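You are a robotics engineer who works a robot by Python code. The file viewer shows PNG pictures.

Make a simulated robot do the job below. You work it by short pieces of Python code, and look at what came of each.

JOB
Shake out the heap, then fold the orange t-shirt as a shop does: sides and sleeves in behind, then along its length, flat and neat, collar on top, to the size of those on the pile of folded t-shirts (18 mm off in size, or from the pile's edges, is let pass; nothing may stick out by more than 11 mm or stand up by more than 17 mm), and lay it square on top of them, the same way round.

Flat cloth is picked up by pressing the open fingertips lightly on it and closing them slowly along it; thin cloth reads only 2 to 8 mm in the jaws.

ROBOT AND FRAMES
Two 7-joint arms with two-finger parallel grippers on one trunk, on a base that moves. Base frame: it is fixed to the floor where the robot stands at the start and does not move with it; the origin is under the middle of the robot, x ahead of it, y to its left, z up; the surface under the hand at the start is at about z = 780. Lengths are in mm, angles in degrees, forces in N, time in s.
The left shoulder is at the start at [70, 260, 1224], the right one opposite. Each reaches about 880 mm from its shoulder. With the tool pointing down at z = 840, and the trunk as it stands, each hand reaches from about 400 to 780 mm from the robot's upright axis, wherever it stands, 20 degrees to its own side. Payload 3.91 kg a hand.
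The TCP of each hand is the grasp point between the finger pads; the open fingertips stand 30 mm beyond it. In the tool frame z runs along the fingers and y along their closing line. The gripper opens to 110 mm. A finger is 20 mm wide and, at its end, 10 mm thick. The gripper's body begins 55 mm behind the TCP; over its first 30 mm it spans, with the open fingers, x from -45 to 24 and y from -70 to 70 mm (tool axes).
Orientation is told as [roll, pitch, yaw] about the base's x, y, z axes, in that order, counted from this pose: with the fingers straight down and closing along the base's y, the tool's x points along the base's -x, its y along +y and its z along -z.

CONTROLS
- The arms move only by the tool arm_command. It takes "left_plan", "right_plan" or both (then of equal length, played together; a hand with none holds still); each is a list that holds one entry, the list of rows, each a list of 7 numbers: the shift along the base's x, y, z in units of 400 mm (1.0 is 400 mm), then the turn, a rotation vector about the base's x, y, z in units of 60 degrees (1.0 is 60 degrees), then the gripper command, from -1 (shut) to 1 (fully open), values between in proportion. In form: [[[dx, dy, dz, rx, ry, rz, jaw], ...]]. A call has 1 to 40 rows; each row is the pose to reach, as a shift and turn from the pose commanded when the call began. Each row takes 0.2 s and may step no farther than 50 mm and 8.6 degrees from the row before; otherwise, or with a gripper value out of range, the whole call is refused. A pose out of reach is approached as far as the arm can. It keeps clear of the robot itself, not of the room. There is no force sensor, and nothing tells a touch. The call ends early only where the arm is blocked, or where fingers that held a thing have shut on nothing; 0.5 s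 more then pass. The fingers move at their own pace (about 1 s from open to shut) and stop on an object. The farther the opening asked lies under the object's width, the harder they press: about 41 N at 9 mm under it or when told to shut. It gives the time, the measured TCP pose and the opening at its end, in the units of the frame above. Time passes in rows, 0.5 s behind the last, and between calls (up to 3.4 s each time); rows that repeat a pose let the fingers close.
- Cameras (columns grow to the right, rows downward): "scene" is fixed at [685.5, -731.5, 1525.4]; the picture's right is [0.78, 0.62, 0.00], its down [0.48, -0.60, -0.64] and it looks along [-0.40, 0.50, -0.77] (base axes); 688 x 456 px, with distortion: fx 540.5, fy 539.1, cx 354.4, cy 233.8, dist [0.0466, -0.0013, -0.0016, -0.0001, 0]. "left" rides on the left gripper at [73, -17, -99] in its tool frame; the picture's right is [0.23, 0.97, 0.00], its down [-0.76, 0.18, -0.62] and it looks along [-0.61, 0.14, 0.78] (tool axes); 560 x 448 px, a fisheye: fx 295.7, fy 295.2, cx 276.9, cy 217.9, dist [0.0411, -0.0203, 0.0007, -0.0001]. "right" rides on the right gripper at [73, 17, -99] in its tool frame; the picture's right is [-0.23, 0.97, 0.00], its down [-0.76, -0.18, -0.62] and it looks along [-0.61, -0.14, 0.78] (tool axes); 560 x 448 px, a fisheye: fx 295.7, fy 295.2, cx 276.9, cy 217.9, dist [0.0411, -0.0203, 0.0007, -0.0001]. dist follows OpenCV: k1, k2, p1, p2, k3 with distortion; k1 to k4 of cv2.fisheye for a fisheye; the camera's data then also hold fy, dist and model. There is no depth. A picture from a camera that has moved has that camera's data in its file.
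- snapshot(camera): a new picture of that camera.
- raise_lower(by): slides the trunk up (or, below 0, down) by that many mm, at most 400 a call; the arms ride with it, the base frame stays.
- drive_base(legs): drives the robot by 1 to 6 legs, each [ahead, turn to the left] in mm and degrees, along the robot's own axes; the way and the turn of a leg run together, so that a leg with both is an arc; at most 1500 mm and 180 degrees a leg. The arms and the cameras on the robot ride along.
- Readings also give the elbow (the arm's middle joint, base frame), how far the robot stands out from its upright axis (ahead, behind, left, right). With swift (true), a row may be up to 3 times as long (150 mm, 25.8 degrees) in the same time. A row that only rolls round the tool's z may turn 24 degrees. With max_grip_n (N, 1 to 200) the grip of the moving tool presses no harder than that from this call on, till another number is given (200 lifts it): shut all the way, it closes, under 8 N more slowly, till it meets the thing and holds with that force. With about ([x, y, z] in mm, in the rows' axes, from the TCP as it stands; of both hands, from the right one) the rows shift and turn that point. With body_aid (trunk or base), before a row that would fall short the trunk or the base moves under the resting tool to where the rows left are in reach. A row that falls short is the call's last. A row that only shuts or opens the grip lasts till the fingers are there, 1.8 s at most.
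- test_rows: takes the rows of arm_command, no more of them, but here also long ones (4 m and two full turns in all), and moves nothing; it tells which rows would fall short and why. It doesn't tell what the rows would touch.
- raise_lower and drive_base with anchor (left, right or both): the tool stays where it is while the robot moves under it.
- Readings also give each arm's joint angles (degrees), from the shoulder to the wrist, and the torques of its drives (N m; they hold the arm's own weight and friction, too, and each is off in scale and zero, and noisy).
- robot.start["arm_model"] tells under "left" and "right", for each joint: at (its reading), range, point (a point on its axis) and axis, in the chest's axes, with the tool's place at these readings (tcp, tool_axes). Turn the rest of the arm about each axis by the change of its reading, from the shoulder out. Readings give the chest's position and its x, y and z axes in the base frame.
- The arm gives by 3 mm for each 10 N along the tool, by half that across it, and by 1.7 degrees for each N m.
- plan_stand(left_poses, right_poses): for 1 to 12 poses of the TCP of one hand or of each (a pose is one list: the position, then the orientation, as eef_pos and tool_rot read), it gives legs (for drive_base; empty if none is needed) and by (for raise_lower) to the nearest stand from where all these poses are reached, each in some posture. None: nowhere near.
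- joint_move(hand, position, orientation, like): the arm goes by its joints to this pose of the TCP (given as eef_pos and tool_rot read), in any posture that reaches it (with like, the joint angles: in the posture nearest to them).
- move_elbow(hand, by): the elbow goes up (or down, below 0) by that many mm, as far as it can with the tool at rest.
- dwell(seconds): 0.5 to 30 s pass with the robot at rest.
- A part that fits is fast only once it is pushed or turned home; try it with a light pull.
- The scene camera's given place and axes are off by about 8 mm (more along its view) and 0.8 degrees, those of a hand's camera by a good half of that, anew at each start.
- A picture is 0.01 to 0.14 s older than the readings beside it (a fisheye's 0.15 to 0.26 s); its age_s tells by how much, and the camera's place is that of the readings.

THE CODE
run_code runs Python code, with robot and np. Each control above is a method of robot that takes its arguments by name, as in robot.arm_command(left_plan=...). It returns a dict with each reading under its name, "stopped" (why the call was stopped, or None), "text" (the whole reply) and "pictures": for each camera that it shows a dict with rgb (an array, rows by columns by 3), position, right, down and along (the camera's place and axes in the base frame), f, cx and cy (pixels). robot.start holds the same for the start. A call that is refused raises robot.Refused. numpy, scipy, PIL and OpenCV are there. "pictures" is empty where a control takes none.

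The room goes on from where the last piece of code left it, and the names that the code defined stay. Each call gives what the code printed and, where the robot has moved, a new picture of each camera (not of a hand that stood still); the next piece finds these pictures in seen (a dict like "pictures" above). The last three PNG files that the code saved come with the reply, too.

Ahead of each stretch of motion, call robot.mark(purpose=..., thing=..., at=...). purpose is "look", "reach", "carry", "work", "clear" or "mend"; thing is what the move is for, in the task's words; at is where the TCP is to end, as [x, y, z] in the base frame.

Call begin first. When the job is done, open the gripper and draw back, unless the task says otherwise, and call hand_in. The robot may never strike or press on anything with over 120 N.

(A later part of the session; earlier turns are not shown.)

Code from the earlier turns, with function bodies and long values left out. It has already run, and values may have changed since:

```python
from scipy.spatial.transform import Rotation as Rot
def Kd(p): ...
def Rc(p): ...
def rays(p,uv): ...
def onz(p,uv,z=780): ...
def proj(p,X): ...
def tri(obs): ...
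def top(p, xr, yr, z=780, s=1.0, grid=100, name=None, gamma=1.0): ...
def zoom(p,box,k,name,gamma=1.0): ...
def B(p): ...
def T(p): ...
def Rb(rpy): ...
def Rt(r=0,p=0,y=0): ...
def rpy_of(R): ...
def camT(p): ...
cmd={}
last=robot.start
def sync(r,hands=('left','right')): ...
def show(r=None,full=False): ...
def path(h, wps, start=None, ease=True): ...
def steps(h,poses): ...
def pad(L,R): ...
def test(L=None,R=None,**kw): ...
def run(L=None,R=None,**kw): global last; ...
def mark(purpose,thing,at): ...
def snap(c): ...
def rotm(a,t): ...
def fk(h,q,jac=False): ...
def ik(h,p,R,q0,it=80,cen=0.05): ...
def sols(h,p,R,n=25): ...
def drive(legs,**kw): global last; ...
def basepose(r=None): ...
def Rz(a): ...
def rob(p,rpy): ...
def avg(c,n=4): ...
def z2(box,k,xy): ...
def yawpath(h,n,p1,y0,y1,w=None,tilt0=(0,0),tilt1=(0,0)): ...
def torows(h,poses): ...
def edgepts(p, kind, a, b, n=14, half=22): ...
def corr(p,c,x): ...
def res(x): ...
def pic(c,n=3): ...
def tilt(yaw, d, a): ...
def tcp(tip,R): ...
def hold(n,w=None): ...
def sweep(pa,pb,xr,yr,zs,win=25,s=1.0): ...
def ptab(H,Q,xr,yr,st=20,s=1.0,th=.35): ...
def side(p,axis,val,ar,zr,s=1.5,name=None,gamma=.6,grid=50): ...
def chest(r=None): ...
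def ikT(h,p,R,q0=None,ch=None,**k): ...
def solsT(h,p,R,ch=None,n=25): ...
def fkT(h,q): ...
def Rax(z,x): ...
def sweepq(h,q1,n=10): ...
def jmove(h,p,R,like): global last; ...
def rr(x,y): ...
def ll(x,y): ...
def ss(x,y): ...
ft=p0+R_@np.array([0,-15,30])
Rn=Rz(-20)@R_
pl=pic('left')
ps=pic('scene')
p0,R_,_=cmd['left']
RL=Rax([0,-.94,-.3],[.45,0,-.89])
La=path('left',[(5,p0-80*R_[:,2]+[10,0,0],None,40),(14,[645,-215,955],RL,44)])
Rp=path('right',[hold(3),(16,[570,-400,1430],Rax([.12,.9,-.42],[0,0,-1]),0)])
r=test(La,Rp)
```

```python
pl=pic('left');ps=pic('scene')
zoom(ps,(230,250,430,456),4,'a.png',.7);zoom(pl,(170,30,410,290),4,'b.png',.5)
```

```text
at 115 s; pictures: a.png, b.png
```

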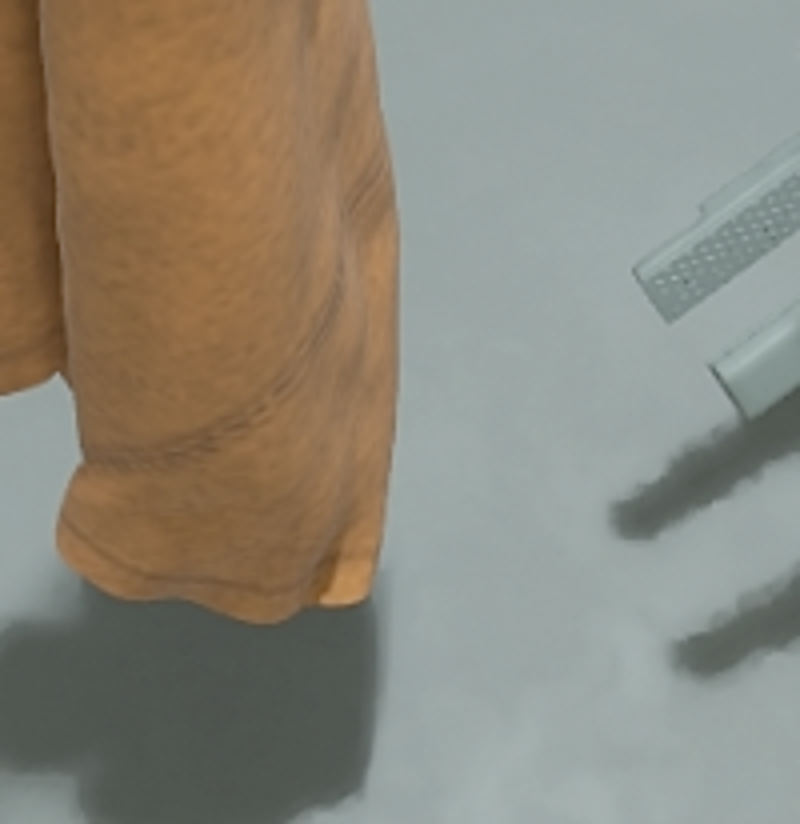

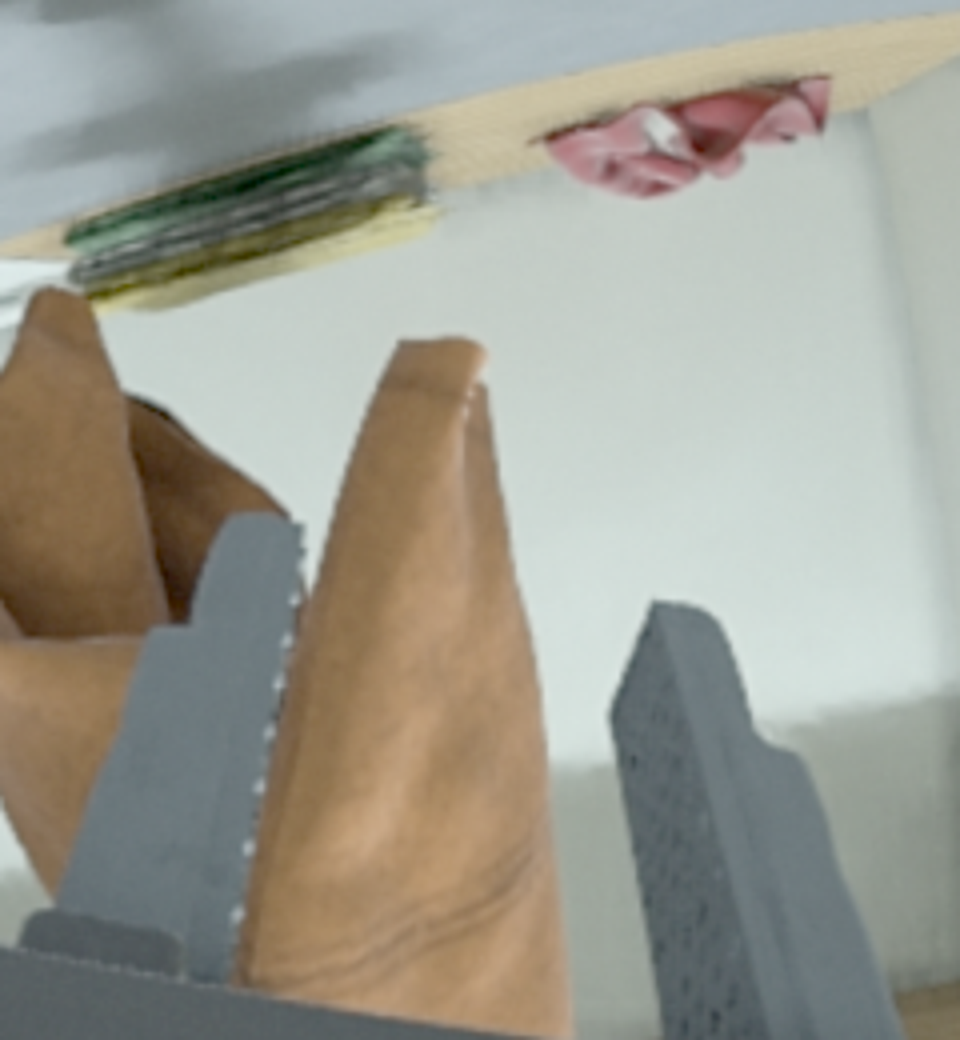

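```python
X,e=tri([(pl,z2((170,30),4,(445,342))),(ps,z2((230,250),4,(366,601)))]);print(X,e)
up=np.array([-.45,0,.89]);tipc=X+18*up+[0,-26,0]+[-2,0,0]
RL=Rax([0,-.97,-.22],[.45,0,-.89]);g=tcp(tipc,RL);print(tipc)
La=path('left',[(4,g-50*RL[:,2],RL,56),(4,g,None,56)])
r=test(La)
if 'short' not in r['text'] and max(e)<6:
    mark('reach','left sleeve of the orange t-shirt',g);run(La);show()
    pl=pic('left');ps=pic('scene')
    zoom(ps,(230,250,430,456),4,'a.png',.7);zoom(pl,(170,30,410,290),4,'b.png',.5)
```

```text
[ 644.85125597 -357.21594389  910.59108612] [4.3, 4.3]
[ 634.75125597 -383.21594389  926.61108612]
left 8 max step (np.float64(30.4), np.float64(1.7))
every row is in reach
left pos [ 635.7 -353.   933.1] rpy [  63.4  -59.9 -156.5] w 55.9 | cmd [ 634.8 -354.   933.2] q [78.0, 33.5, -118.2, 85.1, 14.4, 34.3, 44.5] elbow [ 466.   32. 1141.]
right pos [ 570.7 -400.5 1430.2] rpy [  0.2 -65.2  82.4] w 2.5 | cmd [ 570. -400. 1430.] q [122.6, 28.4, -77.3, 94.4, -40.4, 29.8, 112.3] elbow [ 429. -828. 1417.]
t 116.9 stopped None base [  70.9 -412.2] -0.5 chest z 1224.0
at 117 s; pictures: scene, left, a.png, b.png
```

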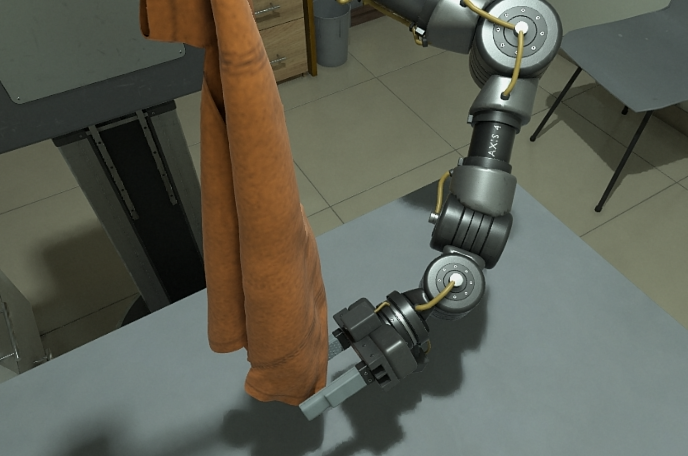

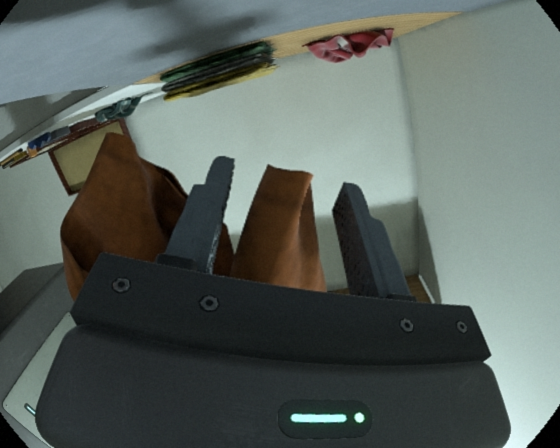

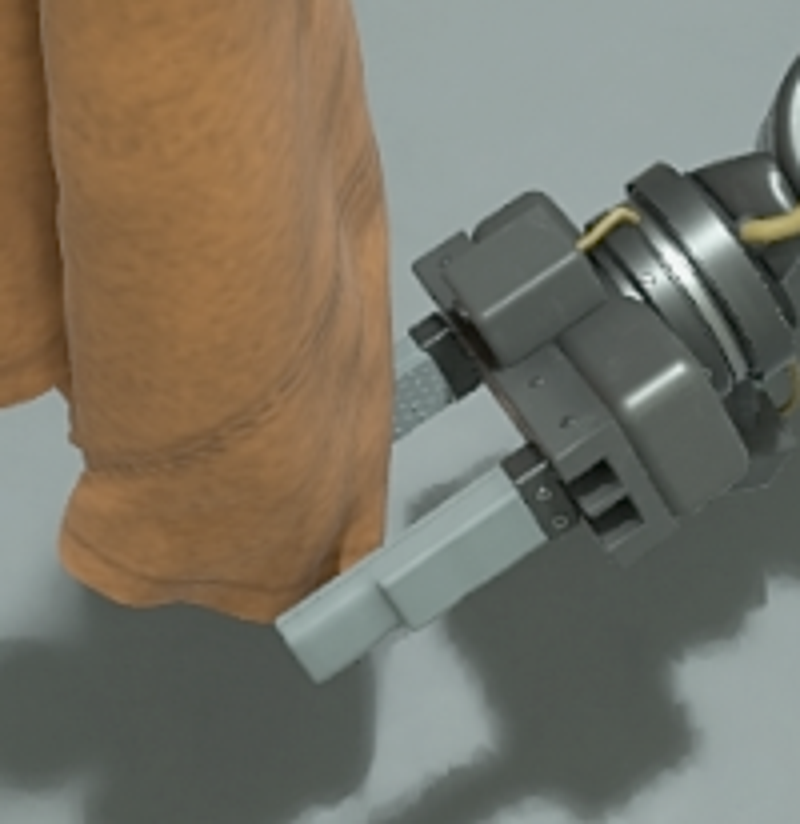

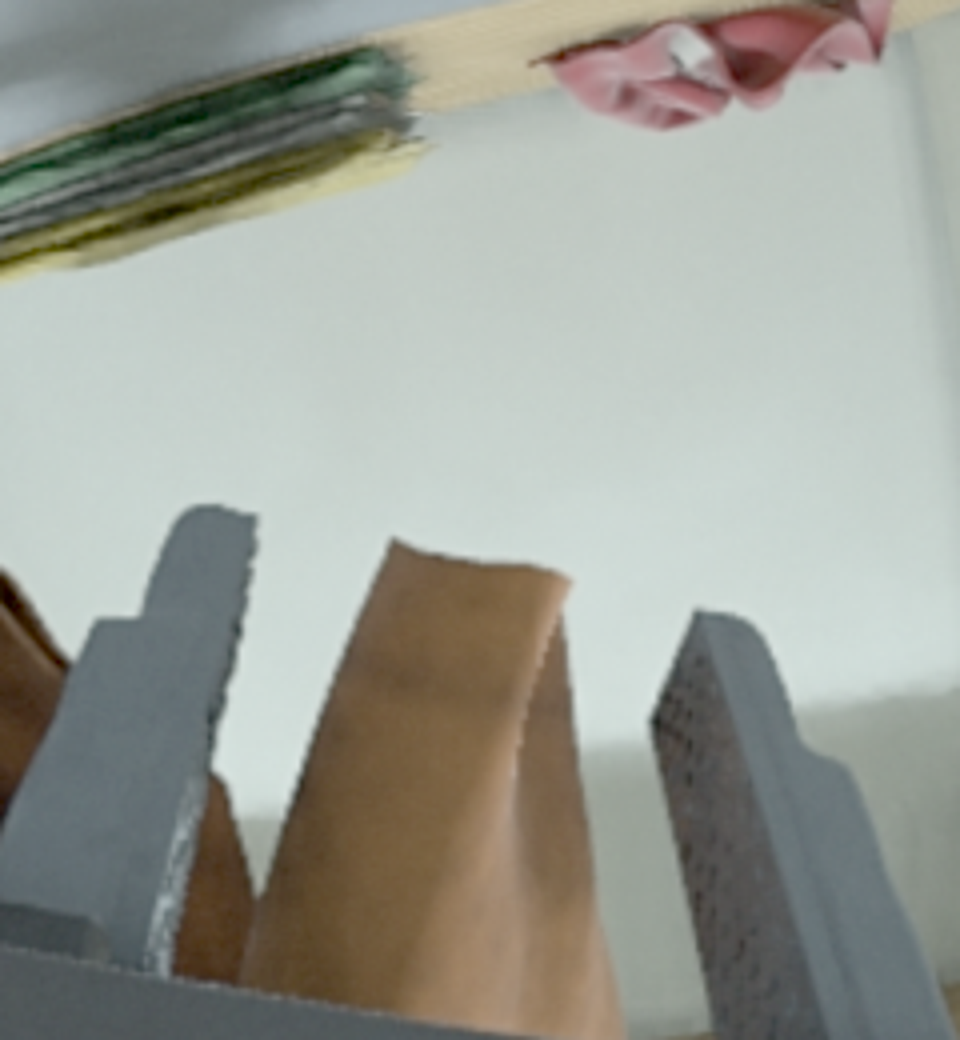

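```python
Lc=path('left',[(1,cmd['left'][0]+5*cmd['left'][1][:,2]+4*up,None,56),hold(5,0),hold(1)])
mark('reach','left sleeve of the orange t-shirt',Lc[-1][0]);run(Lc);show()
RLs=tilt(270,-90,25);RRs=Rax([0,.98,-.2],[0,0,-1])
def grasp_pt(R,p,d=18): return np.array(p,float)-d*R[:,2]
La=path('left',[(9,[635,-250,1080],tilt(262,-90,55),0),(11,grasp_pt(RLs,[620,-150,1290]),RLs,0)])
Rp=path('right',[(9,[590,-510,1390],Rax([.06,.93,-.33],[0,0,-1]),0),(11,grasp_pt(RRs,[620,-625,1285]),RRs,0)])
gd=lambda L,R:[round(float(np.linalg.norm(a[0]+18*a[1][:,2]-b[0]-18*b[1][:,2]))) for a,b in zip(L,R)]
print(gd([cmd['left']],[cmd['right']]),gd(La,Rp))
r=test(La,Rp)
if 'short' not in r['text'] and last['left_width']>1:
    mark('work','spread the orange t-shirt by its sleeves',La[-1][0]);run(La,Rp);show()
```

```text
left pos [ 633.4 -358.1  935.7] rpy [  63.4  -60.  -156.5] w 3.8 | cmd [ 633.  -358.8  935.7] q [78.2, 33.3, -117.9, 85.9, 14.1, 33.4, 44.5] elbow [ 468.   32. 1142.]
right pos [ 570.7 -400.4 1430.2] rpy [  0.2 -65.2  82.4] w 2.5 | cmd [ 570. -400. 1430.] q [122.6, 28.4, -77.3, 94.4, -40.4, 29.8, 112.3] elbow [ 429. -828. 1417.]
t 123.9 stopped None base [  70.9 -412.2] -0.5 chest z 1224.0
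[495] [491, 481, 467, 450, 433, 418, 406, 397, 391, 386, 382, 382, 387, 397, 411, 428, 446, 461, 471, 475]
left 20 max step (np.float64(30.3), np.float64(4.3))
right 20 max step (np.float64(20.5), np.float64(1.1))
every row is in reach
left pos [ 620.8 -142.5 1306.6] rpy [ -0.1 -24.8 -90. ] w 3.8 | cmd [ 620.  -142.4 1306.3] q [145.2, 29.7, -133.0, 78.1, -66.3, 65.2, 52.2] elbow [ 358.   14. 1491.]
right pos [ 620.4 -643.4 1288.3] rpy [  0.8 -78.4  89.2] w 2.5 | cmd [ 620.  -642.6 1288.6] q [100.7, 58.1, -81.9, 93.8, -27.5, 55.4, 85.2] elbow [ 361. -979. 1271.]
t 128.6 stopped None base [  70.9 -412.2] -0.5 chest z 1224.4
at 129 s; pictures: scene, right, left
```

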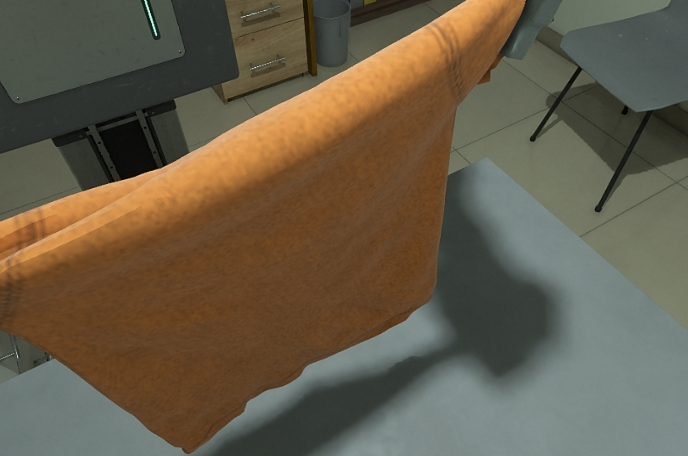

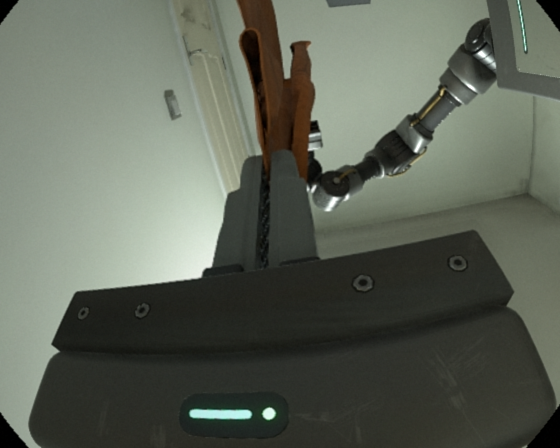

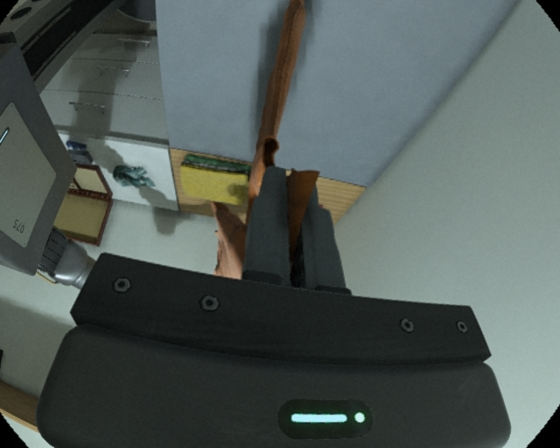

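```python
ps=pic('scene');pl=pic('left');pr=pic('right')
side(ps,'u',620,(-700,-100),(800,1380),1.6,'a.png')
zoom(pl,(190,0,350,290),4,'b.png',.6);zoom(pr,(200,0,360,220),4,'c.png',.5)
```

```text
at 130 s; pictures: a.png, b.png, c.png
```

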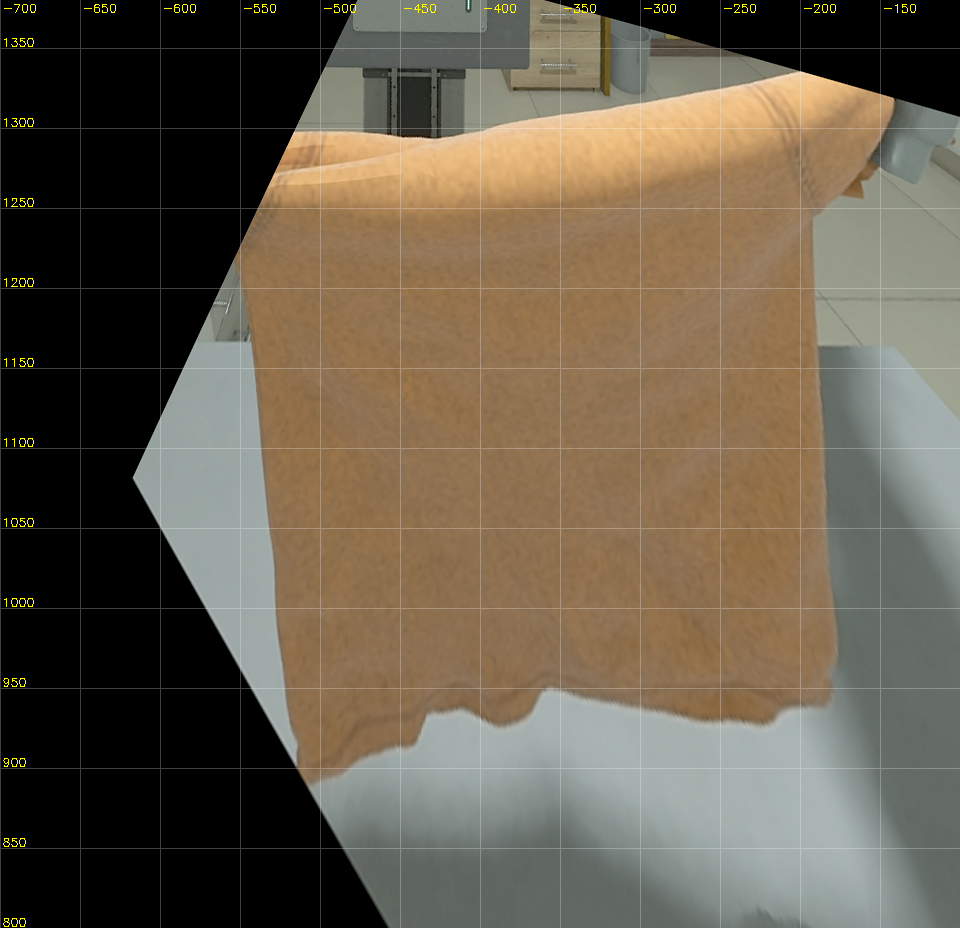

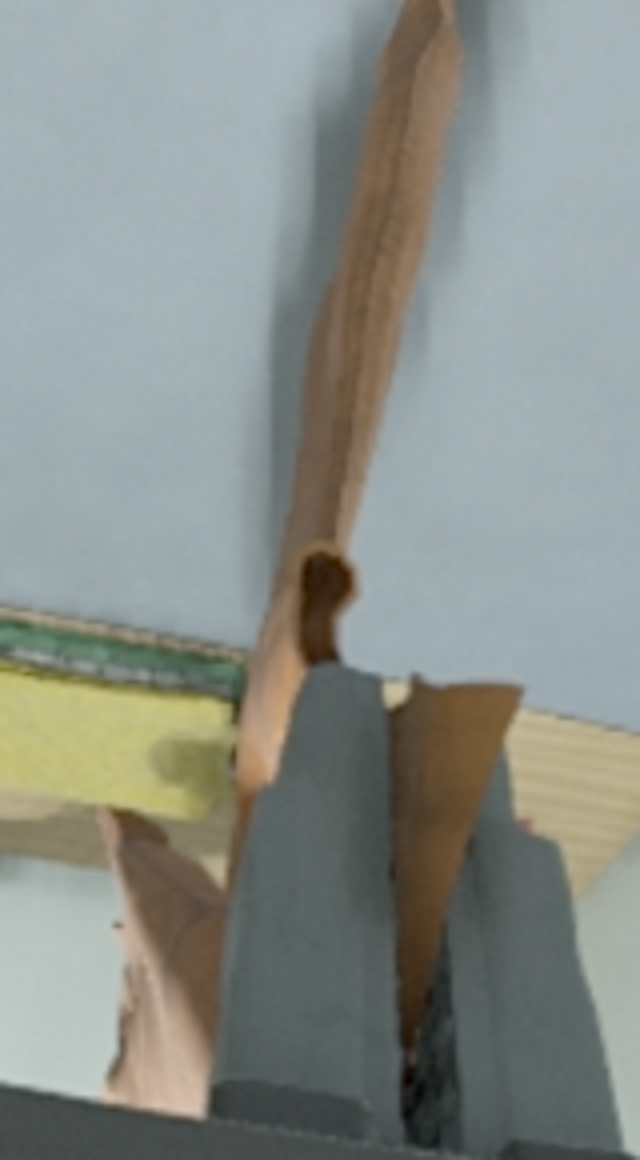

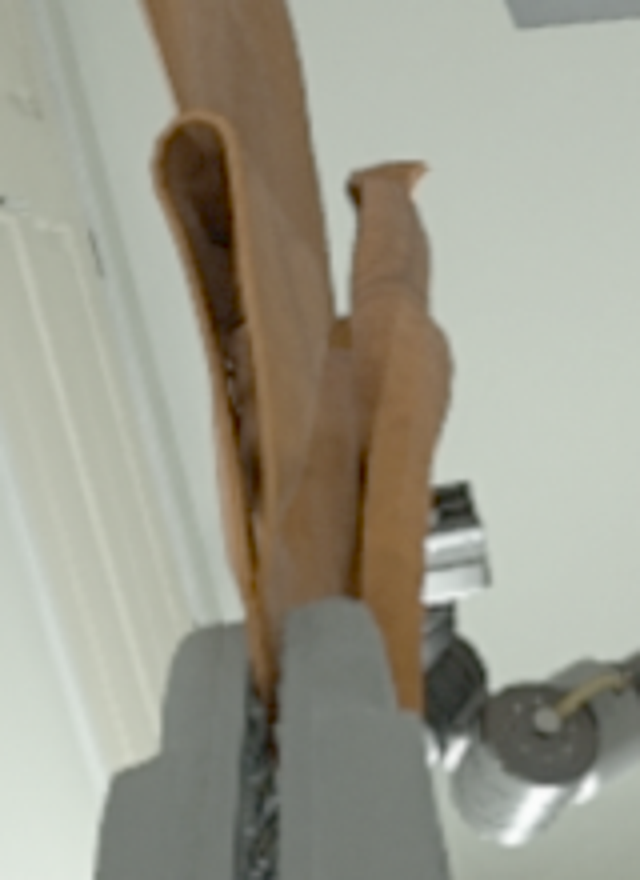

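```python
mark('work','shake out the orange t-shirt',cmd['left'][0]+[55,0,0])
drive([[55,0]]);show()
def Ry(a): return Rot.from_euler('y',a,degrees=True).as_matrix()
def Rx(a): return Rot.from_euler('x',a,degrees=True).as_matrix()
def shake(h,dz):
    p,R,w=cmd[h];return [(p+np.array(d,float)+[0,0,dz*min(1,(i+1)/6)],R,w) for i,d in enumerate([(10,0,60),(20,0,-40),(10,0,60),(20,0,-40),(10,0,0),(10,0,0)])]
Ls,Rs=shake('left',-25),shake('right',0)
r=test(Ls,Rs)
if 'short' not in r['text']: run(Ls,Rs,swift=True);show()
```

```text
left pos [ 681.  -142.7 1303.9] rpy [ -0.3 -24.8 -89.9] w 3.8 | cmd [ 681.  -142.7 1303.9] q [145.1, 29.8, -133.0, 78.2, -66.3, 65.2, 52.2] elbow [ 414.   15. 1491.]
right pos [ 681.1 -643.3 1286.2] rpy [  2.4 -78.6  87.7] w 2.5 | cmd [ 681.1 -643.3 1286.2] q [100.5, 58.0, -81.8, 93.6, -27.3, 55.6, 85.3] elbow [ 417. -979. 1270.]
t 131.6 stopped None base [ 132.1 -412.1] -0.4 chest z 1224.3
left 6 max step (np.float64(104.6), np.float64(0.0))
right 6 max step (np.float64(100.5), np.float64(0.0))
every row is in reach
left pos [ 681.9 -144.8 1283.3] rpy [  0.  -24.7 -90. ] w 3.8 | cmd [ 691.  -142.7 1278.9] q [140.0, 32.2, -125.5, 78.6, -71.7, 59.3, 50.4] elbow [ 430.   27. 1469.]
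right pos [ 685.6 -643.2 1288.3] rpy [  0.9 -78.6  89.1] w 2.5 | cmd [ 691.1 -643.3 1286.2] q [100.0, 56.6, -81.0, 91.2, -29.2, 56.2, 83.5] elbow [ 425. -973. 1270.]
t 134.6 stopped None base [ 131.6 -412.1] -0.4 chest z 1224.6
at 135 s; pictures: scene, right, left
```

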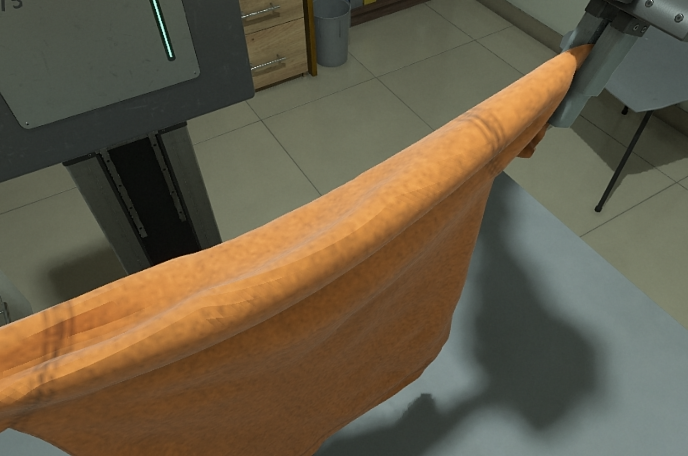

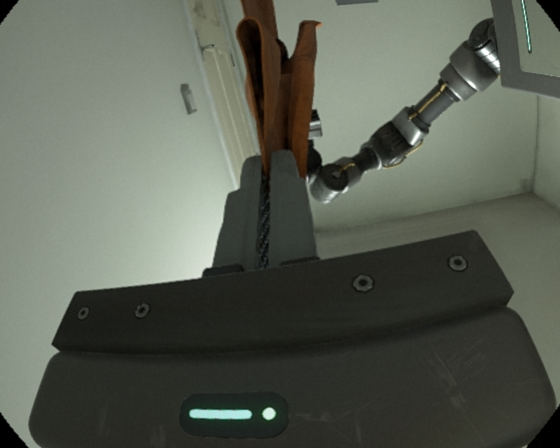

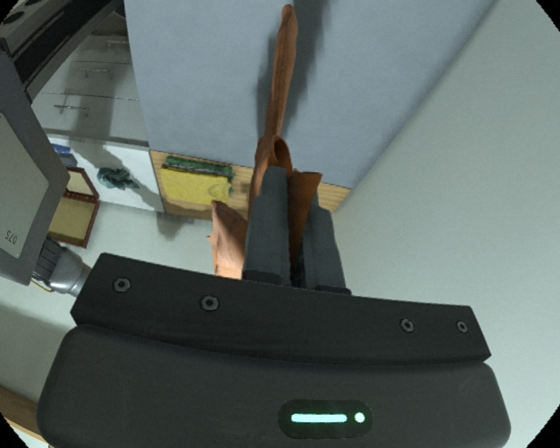

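```python
last=robot.snapshot(camera='scene');show()
L1=Ry(-25)@RLs;L2=Ry(-40)@RLs
R1=Rax([.4,.85,-.33],[0,0,-1]);R2=Rax([.15,.85,-.5],[.85,0,-.5])
La=path('left',[(8,grasp_pt(L1,[880,-178,1150]),L1,0),(3,grasp_pt(L1,[865,-178,1110]),None,0),(7,grasp_pt(L1,[700,-178,1010]),None,0),(7,grasp_pt(L2,[550,-180,915]),L2,0)])
Rp=path('right',[(8,grasp_pt(R1,[880,-648,1190]),R1,0),(3,grasp_pt(R1,[860,-648,1145]),None,0),(7,grasp_pt(R1,[680,-648,1030]),None,0),(7,grasp_pt(R2,[520,-648,915]),R2,0)])
print(gd(La,Rp));r=test(La,Rp)
```

```text
Traceback (most recent call last):
  File "code63", line 2, in <module>
    last=robot.snapshot(camera='scene');show()
                                        ~~~~^^
  File "code5", line 26, in show
    print('t',r.get('clock'),'stopped',r.get('stopped'),'base',np.round(T([b[0],b[1],0])[:2],1),round(b[2]-np.degrees(TH),1),'chest z',r['chest position'][2])
                                                                           ~^^^
TypeError: 'NoneType' object is not subscriptable
at 137 s; pictures: none, as the robot has not moved
```

```python
print([k for k in last]);last=dict(r) if 'robot x, y, heading' in r else last
L1=Ry(-25)@RLs;L2=Ry(-40)@RLs
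R1=Rax([.4,.85,-.33],[0,0,-1]);R2=Rax([.15,.85,-.5],[.85,0,-.5])
La=path('left',[(8,grasp_pt(L1,[880,-178,1150]),L1,0),(3,grasp_pt(L1,[865,-178,1110]),None,0),(7,grasp_pt(L1,[700,-178,1010]),None,0),(7,grasp_pt(L2,[550,-180,915]),L2,0)])
Rp=path('right',[(8,grasp_pt(R1,[880,-648,1190]),R1,0),(3,grasp_pt(R1,[860,-648,1145]),None,0),(7,grasp_pt(R1,[680,-648,1030]),None,0),(7,grasp_pt(R2,[520,-648,915]),R2,0)])
print(gd(La,Rp));r=test(La,Rp);print([k for k in r])
pl=snap('left');print(pl['position'],cmd['left'][0]+cmd['left'][1]@np.array([73,-17,-99]))
```

```text
['stopped', 'text', 'taken', 'pictures']
[476, 475, 474, 473, 472, 472, 472, 472, 472, 471, 471, 471, 471, 471, 471, 471, 471, 471, 471, 470, 469, 469, 469, 469, 469]
left 25 max step (np.float64(38.6), np.float64(4.6))
right 25 max step (np.float64(36.5), np.float64(16.0))
every row is in reach
['stopped', 'text', 'every row is in reach', 'pictures']
[ 666.07609031  -35.86825779 1342.        ] [ 674.29141692  -34.90229383 1338.22953897]
at 137 s; pictures: scene
```

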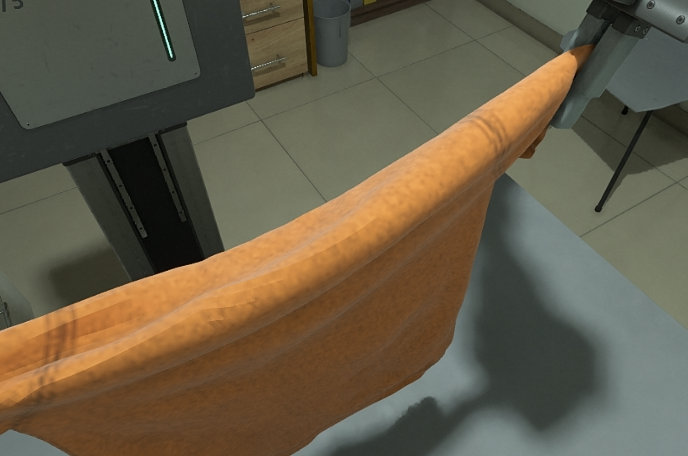

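```python
cmd['left'][0]=np.array([682.,-144.8,1283.3]);cmd['right'][0]=np.array([685.6,-643.2,1288.3])
def slerp(A,Bm,s): return Rot.from_rotvec(Rot.from_matrix(Bm@A.T).as_rotvec()*s).as_matrix()@A
Rm=slerp(R1,R2,.5)
La=path('left',[(8,grasp_pt(L1,[880,-178,1150]),L1,0),(3,grasp_pt(L1,[865,-178,1110]),None,0),(7,grasp_pt(L1,[700,-178,1010]),None,0),(8,grasp_pt(L2,[550,-180,915]),L2,0)])
Rp=path('right',[(8,grasp_pt(R1,[880,-648,1190]),R1,0),(3,grasp_pt(R1,[860,-648,1145]),None,0),(7,grasp_pt(Rm,[680,-648,1030]),Rm,0),(8,grasp_pt(R2,[520,-648,915]),R2,0)])
r=test(La,Rp)
if 'short' not in r['text'] and steps('right',Rp)[1]<8.6:
    mark('work','lay the orange t-shirt flat, front down',La[-1][0]);run(La,Rp);show()
```

```text
left 26 max step (np.float64(40.3), np.float64(4.6))
right 26 max step (np.float64(37.5), np.float64(7.1))
every row is in reach
left pos [ 540.7 -170.9  927.7] rpy [  43.1  -18.8 -106.8] w 3.8 | cmd [ 539.5 -172.4  927.5] q [83.2, 67.2, -121.0, 142.3, -10.4, -44.4, 24.0] elbow [ 371.  185. 1189.]
right pos [ 518.1 -663.4  924.4] rpy [-57.6 -19.8 157.8] w 2.5 | cmd [ 517.3 -663.3  924. ] q [77.5, 73.6, -112.9, 122.9, -14.4, 16.8, -14.7] elbow [  324. -1028.  1184.]
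t 142.9 stopped None base [ 131.6 -412.1] -0.4 chest z 1225.0
at 143 s; pictures: scene, right, left
```

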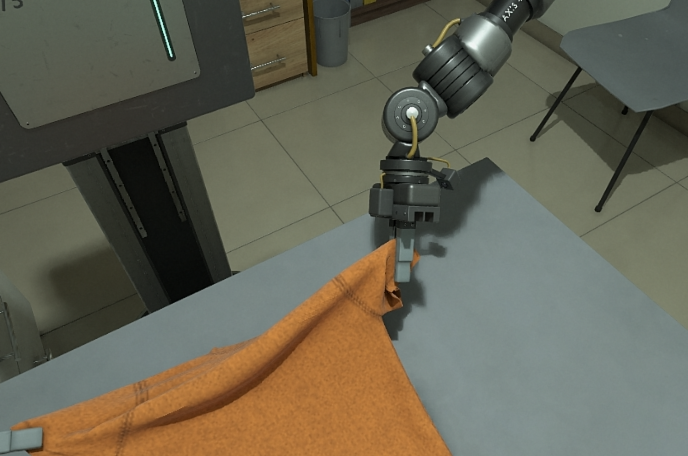

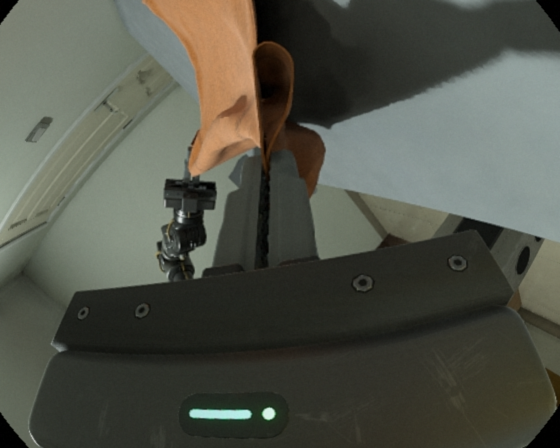

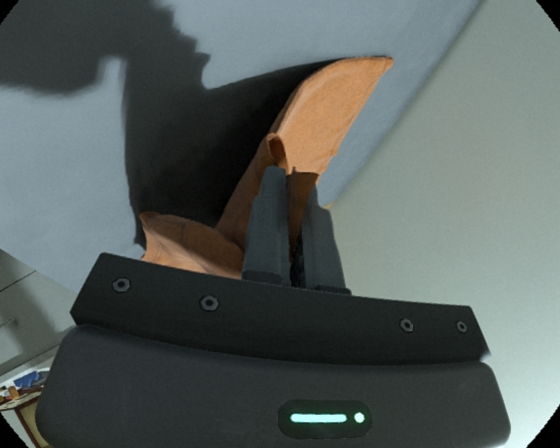

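```python
pl=pic('left');pr=pic('right');ps=pic('scene')
side(pl,'v',-350,(380,900),(760,1000),2,'a.png');side(pr,'v',-470,(380,900),(760,1000),2,'b.png')
zoom(ps,(60,220,440,456),3,'c.png',.8)
print(onz(pl,[(391,58)],783),onz(pl,[(140,213)],800))
```

```text
[[ 835.97026954 -235.50855248  783.        ]] [[ 483.06732089 -337.71614571  800.        ]]
at 144 s; pictures: a.png, b.png, c.png
```

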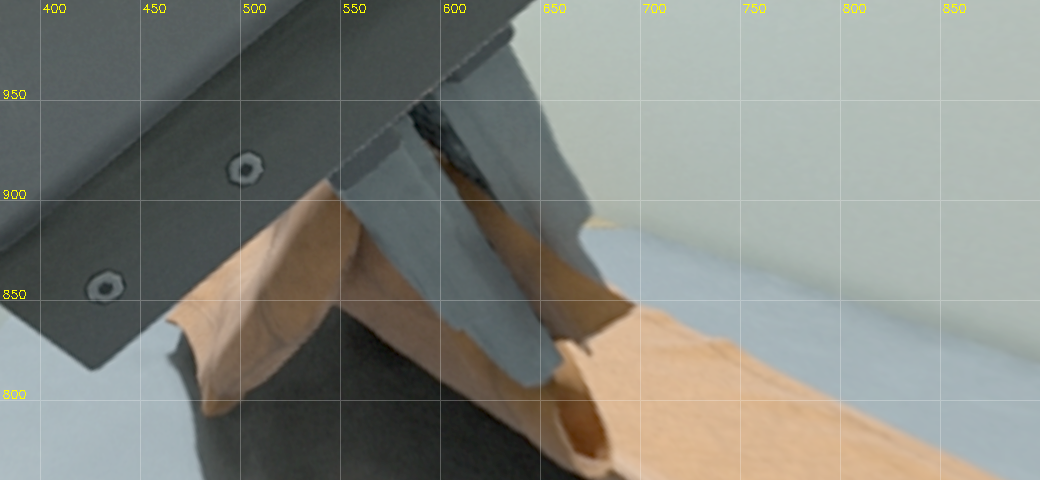

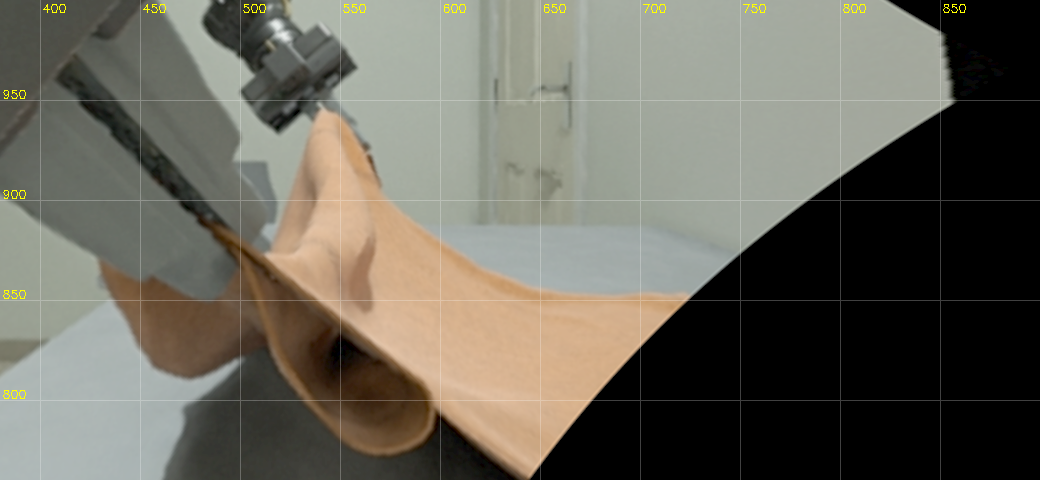

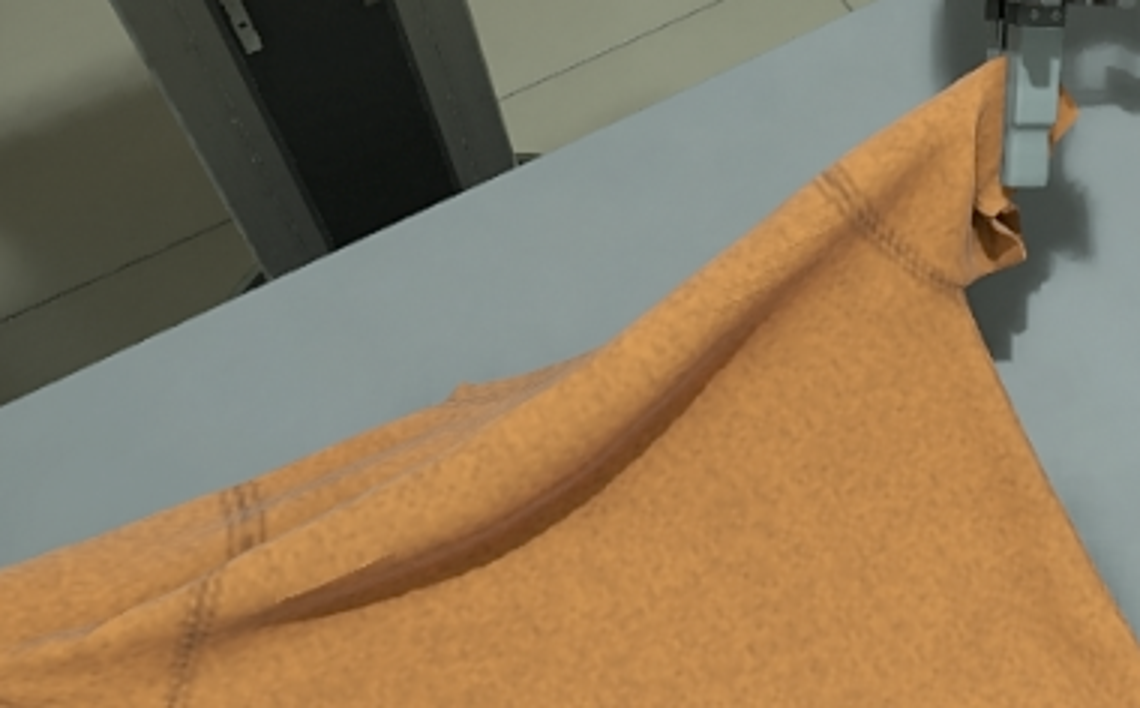

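```python
La=path('left',[(7,grasp_pt(L2,[570,-182,822]),L2,0),hold(1),hold(3,30)])
Rp=path('right',[(7,grasp_pt(R2,[540,-646,826]),R2,0),hold(1),hold(3,28)])
Lb=path('left',[(4,La[-1][0]-55*L2[:,2]+[0,15,10],None,36),(13,[540,-190,1040],tilt(270,0,0),60)],start=La[-1])
Rb2=path('right',[(4,Rp[-1][0]-50*R2[:,2]+[0,0,10],None,36),(13,[540,-620,1040],tilt(90,0,0),60)],start=Rp[-1])
r=test(La+Lb,Rp+Rb2)
if 'short' not in r['text'] and steps('right',Rp+Rb2)[1]<8.6:
    mark('work','lay the orange t-shirt flat, front down',La[-1][0]);run(La,Rp);show()
    mark('clear','sleeves of the orange t-shirt',Lb[-1][0]);run(Lb,Rb2);show()
```

```text
left 28 max step (np.float64(23.3), np.float64(5.4))
right 28 max step (np.float64(20.0), np.float64(9.3))
left hand would fall short: row 20, 21, 22 (row 20: joint 3, 4 at its end (1 is at the shoulder); short by 18.0 mm and 5.0 degrees; another posture of the arm reaches the last pose; with body_aid the robot looks for a place from which the rows are in reach)
at 144 s; pictures: scene
```

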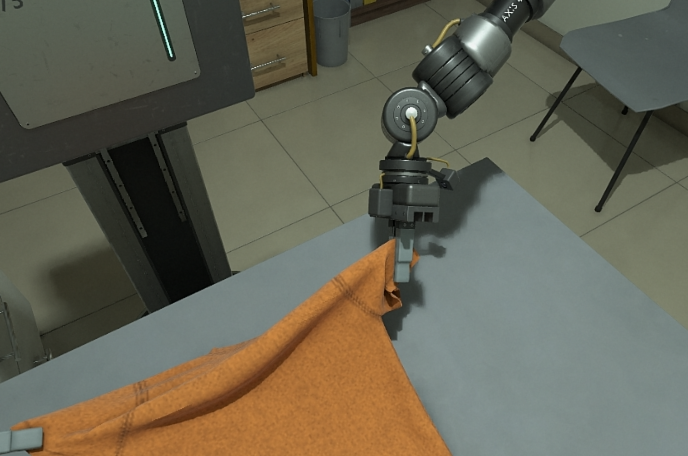

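```python
Lb=path('left',[(4,La[-1][0]-45*L2[:,2]+[0,15,10],slerp(L2,tilt(270,0,0),.15),36),(7,[555,-170,930],tilt(270,0,0),50),(7,[560,-200,1040],None,60)],start=La[-1])
Rb2=path('right',[(4,Rp[-1][0]-50*R2[:,2]+[0,0,10],None,36),(15,[560,-620,1040],tilt(90,0,0),60)],start=Rp[-1])
r=test(La+Lb,Rp+Rb2)
if 'short' not in r['text'] and steps('right',Rp+Rb2)[1]<8.6 and steps('left',La+Lb)[1]<8.6:
    mark('work','lay the orange t-shirt flat, front down',La[-1][0]);run(La,Rp);show()
    mark('clear','sleeves of the orange t-shirt',Lb[-1][0]);run(Lb,Rb2);show()
```

```text
left 30 max step (np.float64(21.8), np.float64(7.9))
right 30 max step (np.float64(19.4), np.float64(8.1))
every row is in reach
left pos [ 564.3 -171.6  831.9] rpy [  43.1  -18.9 -106.8] w 30.2 | cmd [ 559.5 -174.4  834.5] q [65.1, 61.3, -118.0, 127.0, 7.2, -38.4, 7.6] elbow [ 384.  165. 1124.]
right pos [ 537.8 -660.4  835.1] rpy [-57.3 -19.1 157.7] w 27.9 | cmd [ 537.3 -661.3  835. ] q [67.9, 64.3, -116.2, 109.3, -4.8, 19.1, -20.8] elbow [  365. -1003.  1140.]
t 151.8 stopped None base [ 131.6 -412.1] -0.4 chest z 1224.0
left pos [ 565.2 -197.6 1037.4] rpy [  0.    0.1 -90. ] w 58.4 | cmd [ 560. -200. 1040.] q [118.9, 31.7, -114.5, 126.3, -68.9, 14.6, 92.5] elbow [ 503.   21. 1376.]
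right pos [ 561.2 -619.7 1040. ] rpy [-0.1  0.  90.2] w 60.9 | cmd [ 560. -620. 1040.] q [117.5, 30.6, -111.6, 126.1, -70.6, 14.8, 93.0] elbow [ 504. -843. 1372.]
t 156.4 stopped None base [ 131.6 -412.1] -0.4 chest z 1224.5
at 156 s; pictures: scene, right, left
```

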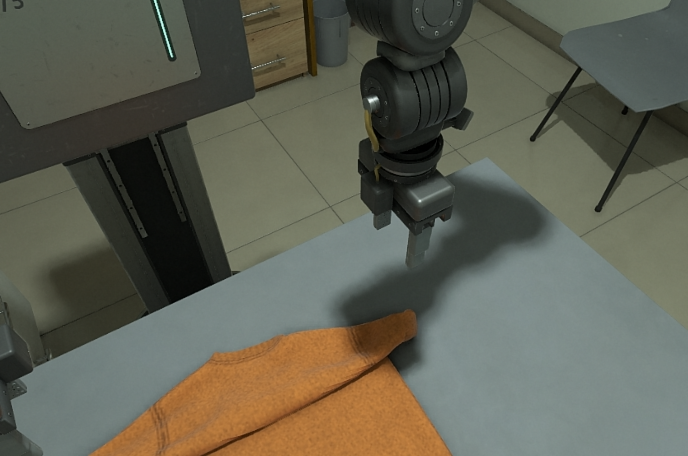

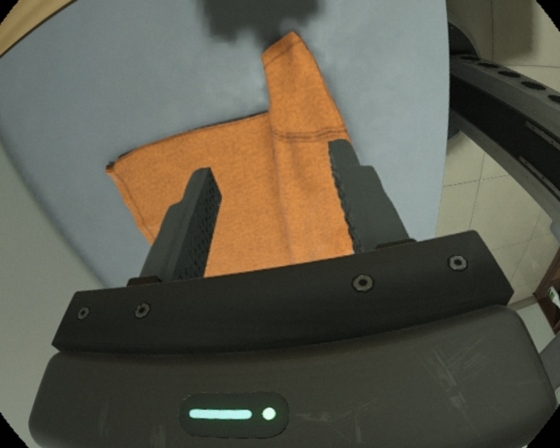

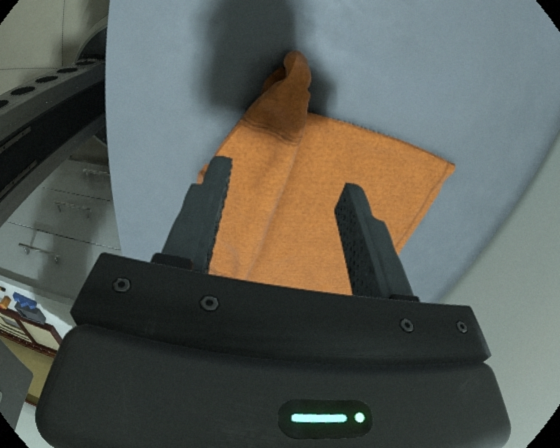

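```python
sync(last)
pl=pic('left');pr=pic('right');ps=pic('scene')
top(ps,(330,900),(-720,-100),z=787,s=1.6,grid=50,name='a.png',gamma=.8)
top(pl,(330,900),(-720,-100),z=787,s=1.6,grid=50,name='b.png',gamma=.8)
top(pr,(330,900),(-720,-100),z=787,s=1.6,grid=50,name='c.png',gamma=.8);
```

```text
at 156 s; pictures: a.png, b.png, c.png
```

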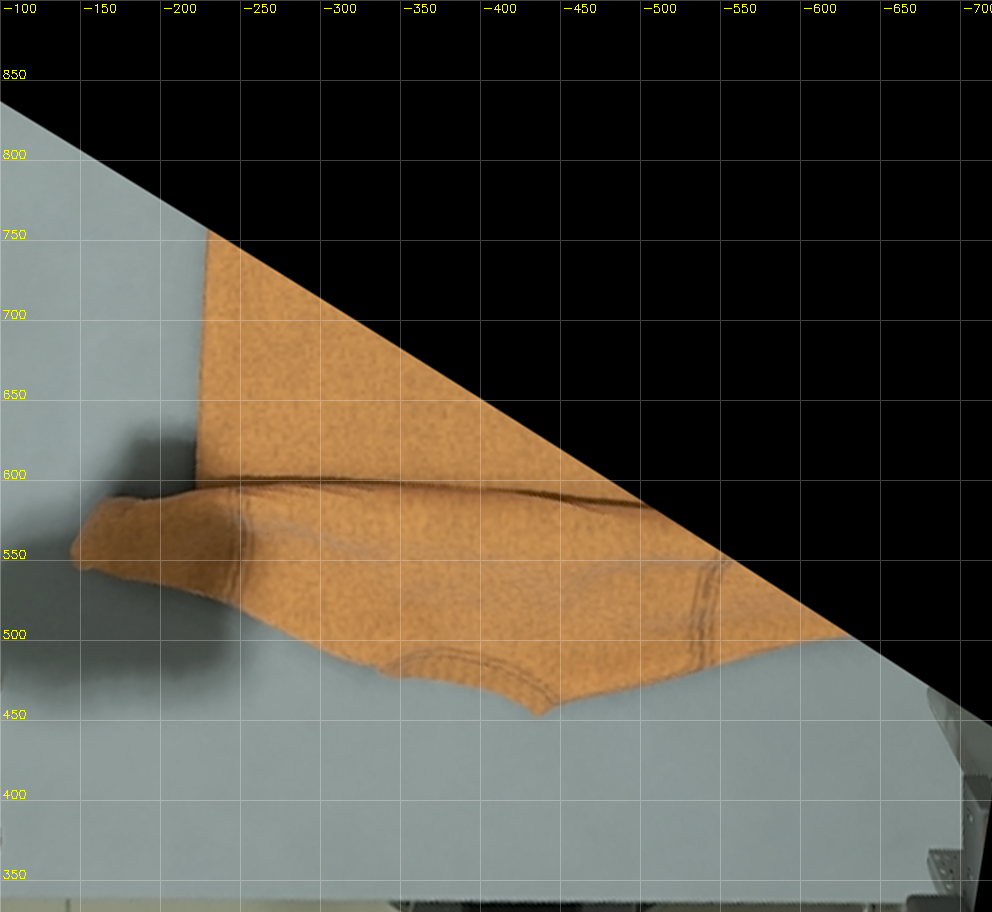

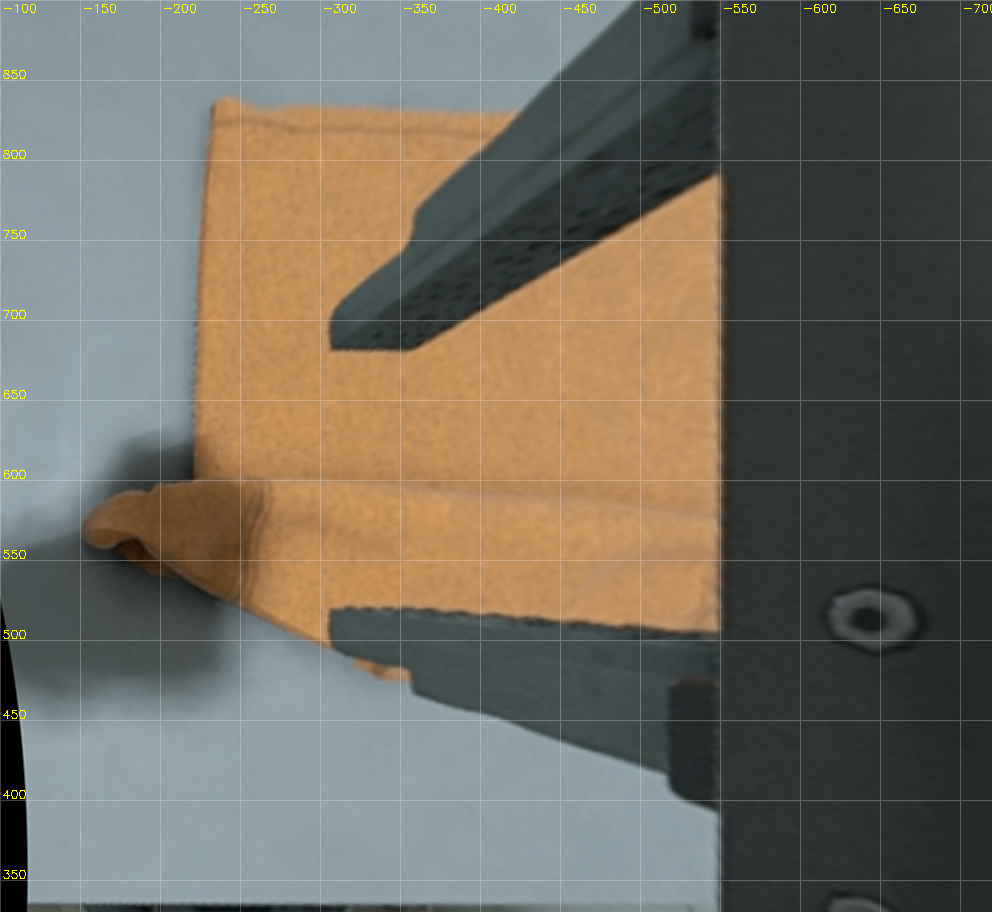

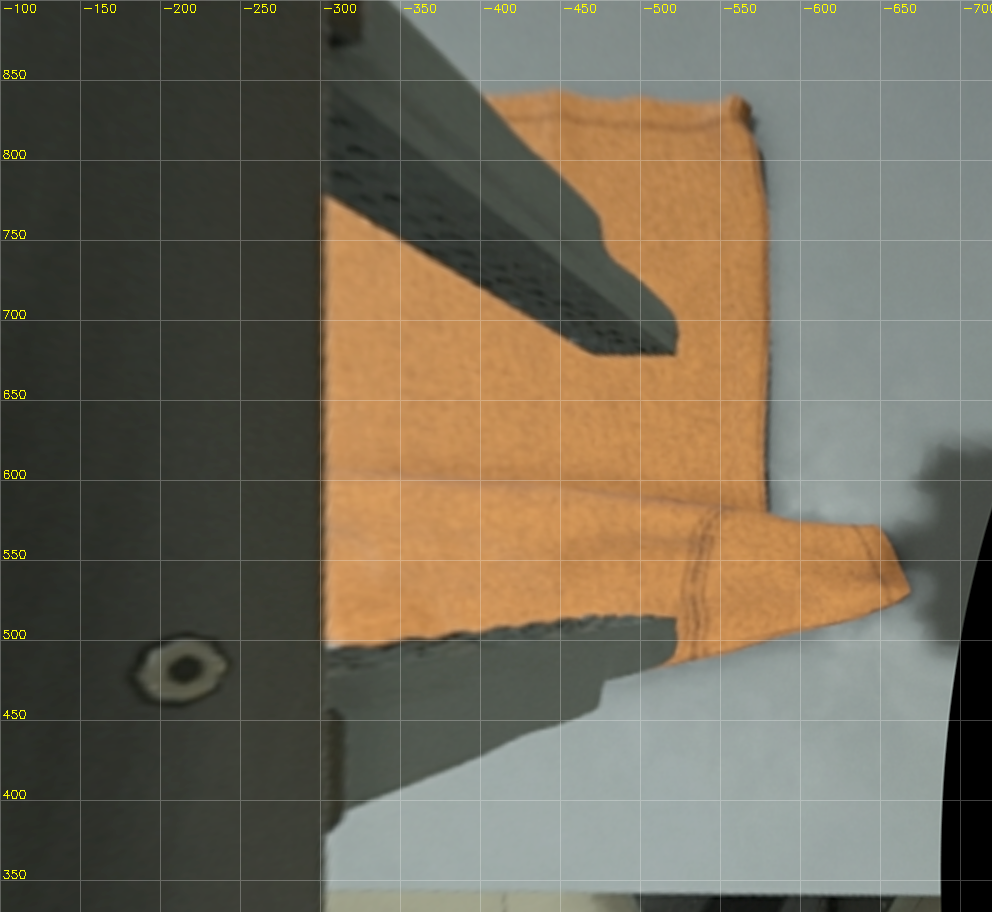

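```python
RLv=tilt(266,0,0);RRv=tilt(86,0,0)
gL=np.array([518,-276,811.]);gR=np.array([488,-510,811.])
La=path('left',[(7,gL+[0,0,50],RLv,42),(4,gL,None,42)]);Rp=path('right',[(7,gR+[0,0,50],RRv,42),(4,gR,None,42)])
Lb=path('left',[(6,[480,-280,945],tilt(270,0,0),0),(6,[420,-282,895],None,0),(6,[385,-282,816],None,0)],start=La[-1])
Rb2=path('right',[(6,[475,-516,945],tilt(90,0,0),0),(6,[420,-518,895],None,0),(6,[385,-518,816],None,0)],start=Rp[-1])
r=test(La+Lb,Rp+Rb2)
```

```text
left 29 max step (np.float64(38.8), np.float64(1.0))
right 29 max step (np.float64(44.2), np.float64(1.0))
every row is in reach
at 156 s; pictures: scene
```

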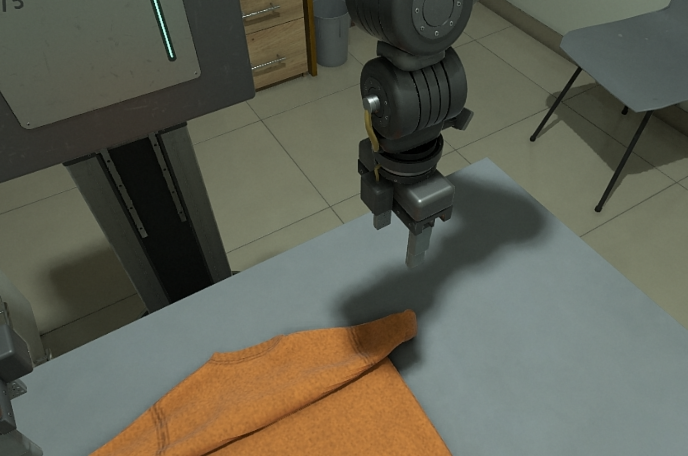

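```python
mark('reach','shoulders of the orange t-shirt',gL);run(La,Rp);show()
print(last['left_joint torques'],last['right_joint torques'])
pl=pic('left');pr=pic('right')
zoom(pl,(190,90,390,260),5,'a.png',.6);zoom(pr,(170,80,370,250),5,'b.png',.6)
```

```text
left pos [ 518.2 -276.8  813.6] rpy [  0.5  -0.1 -94.1] w 41.4 | cmd [ 518. -276.  811.] q [88.2, 15.2, -122.9, 117.6, -60.3, -16.8, 94.9] elbow [ 573.  -81. 1197.]
right pos [ 487.8 -510.1  812.2] rpy [-0.4 -0.1 86.2] w 42.0 | cmd [ 488. -510.  811.] q [86.0, 8.0, -120.7, 118.8, -63.8, -18.5, 111.1] elbow [ 574. -701. 1183.]
t 159.1 stopped None base [ 131.6 -412.1] -0.4 chest z 1225.1
[17.13, 1.08, 4.47, 0.48, 0.26, 0.52, -0.42] [12.16, -1.65, 7.05, 1.87, 0.37, -0.1, -0.01]
at 159 s; pictures: scene, right, left, a.png, b.png
```

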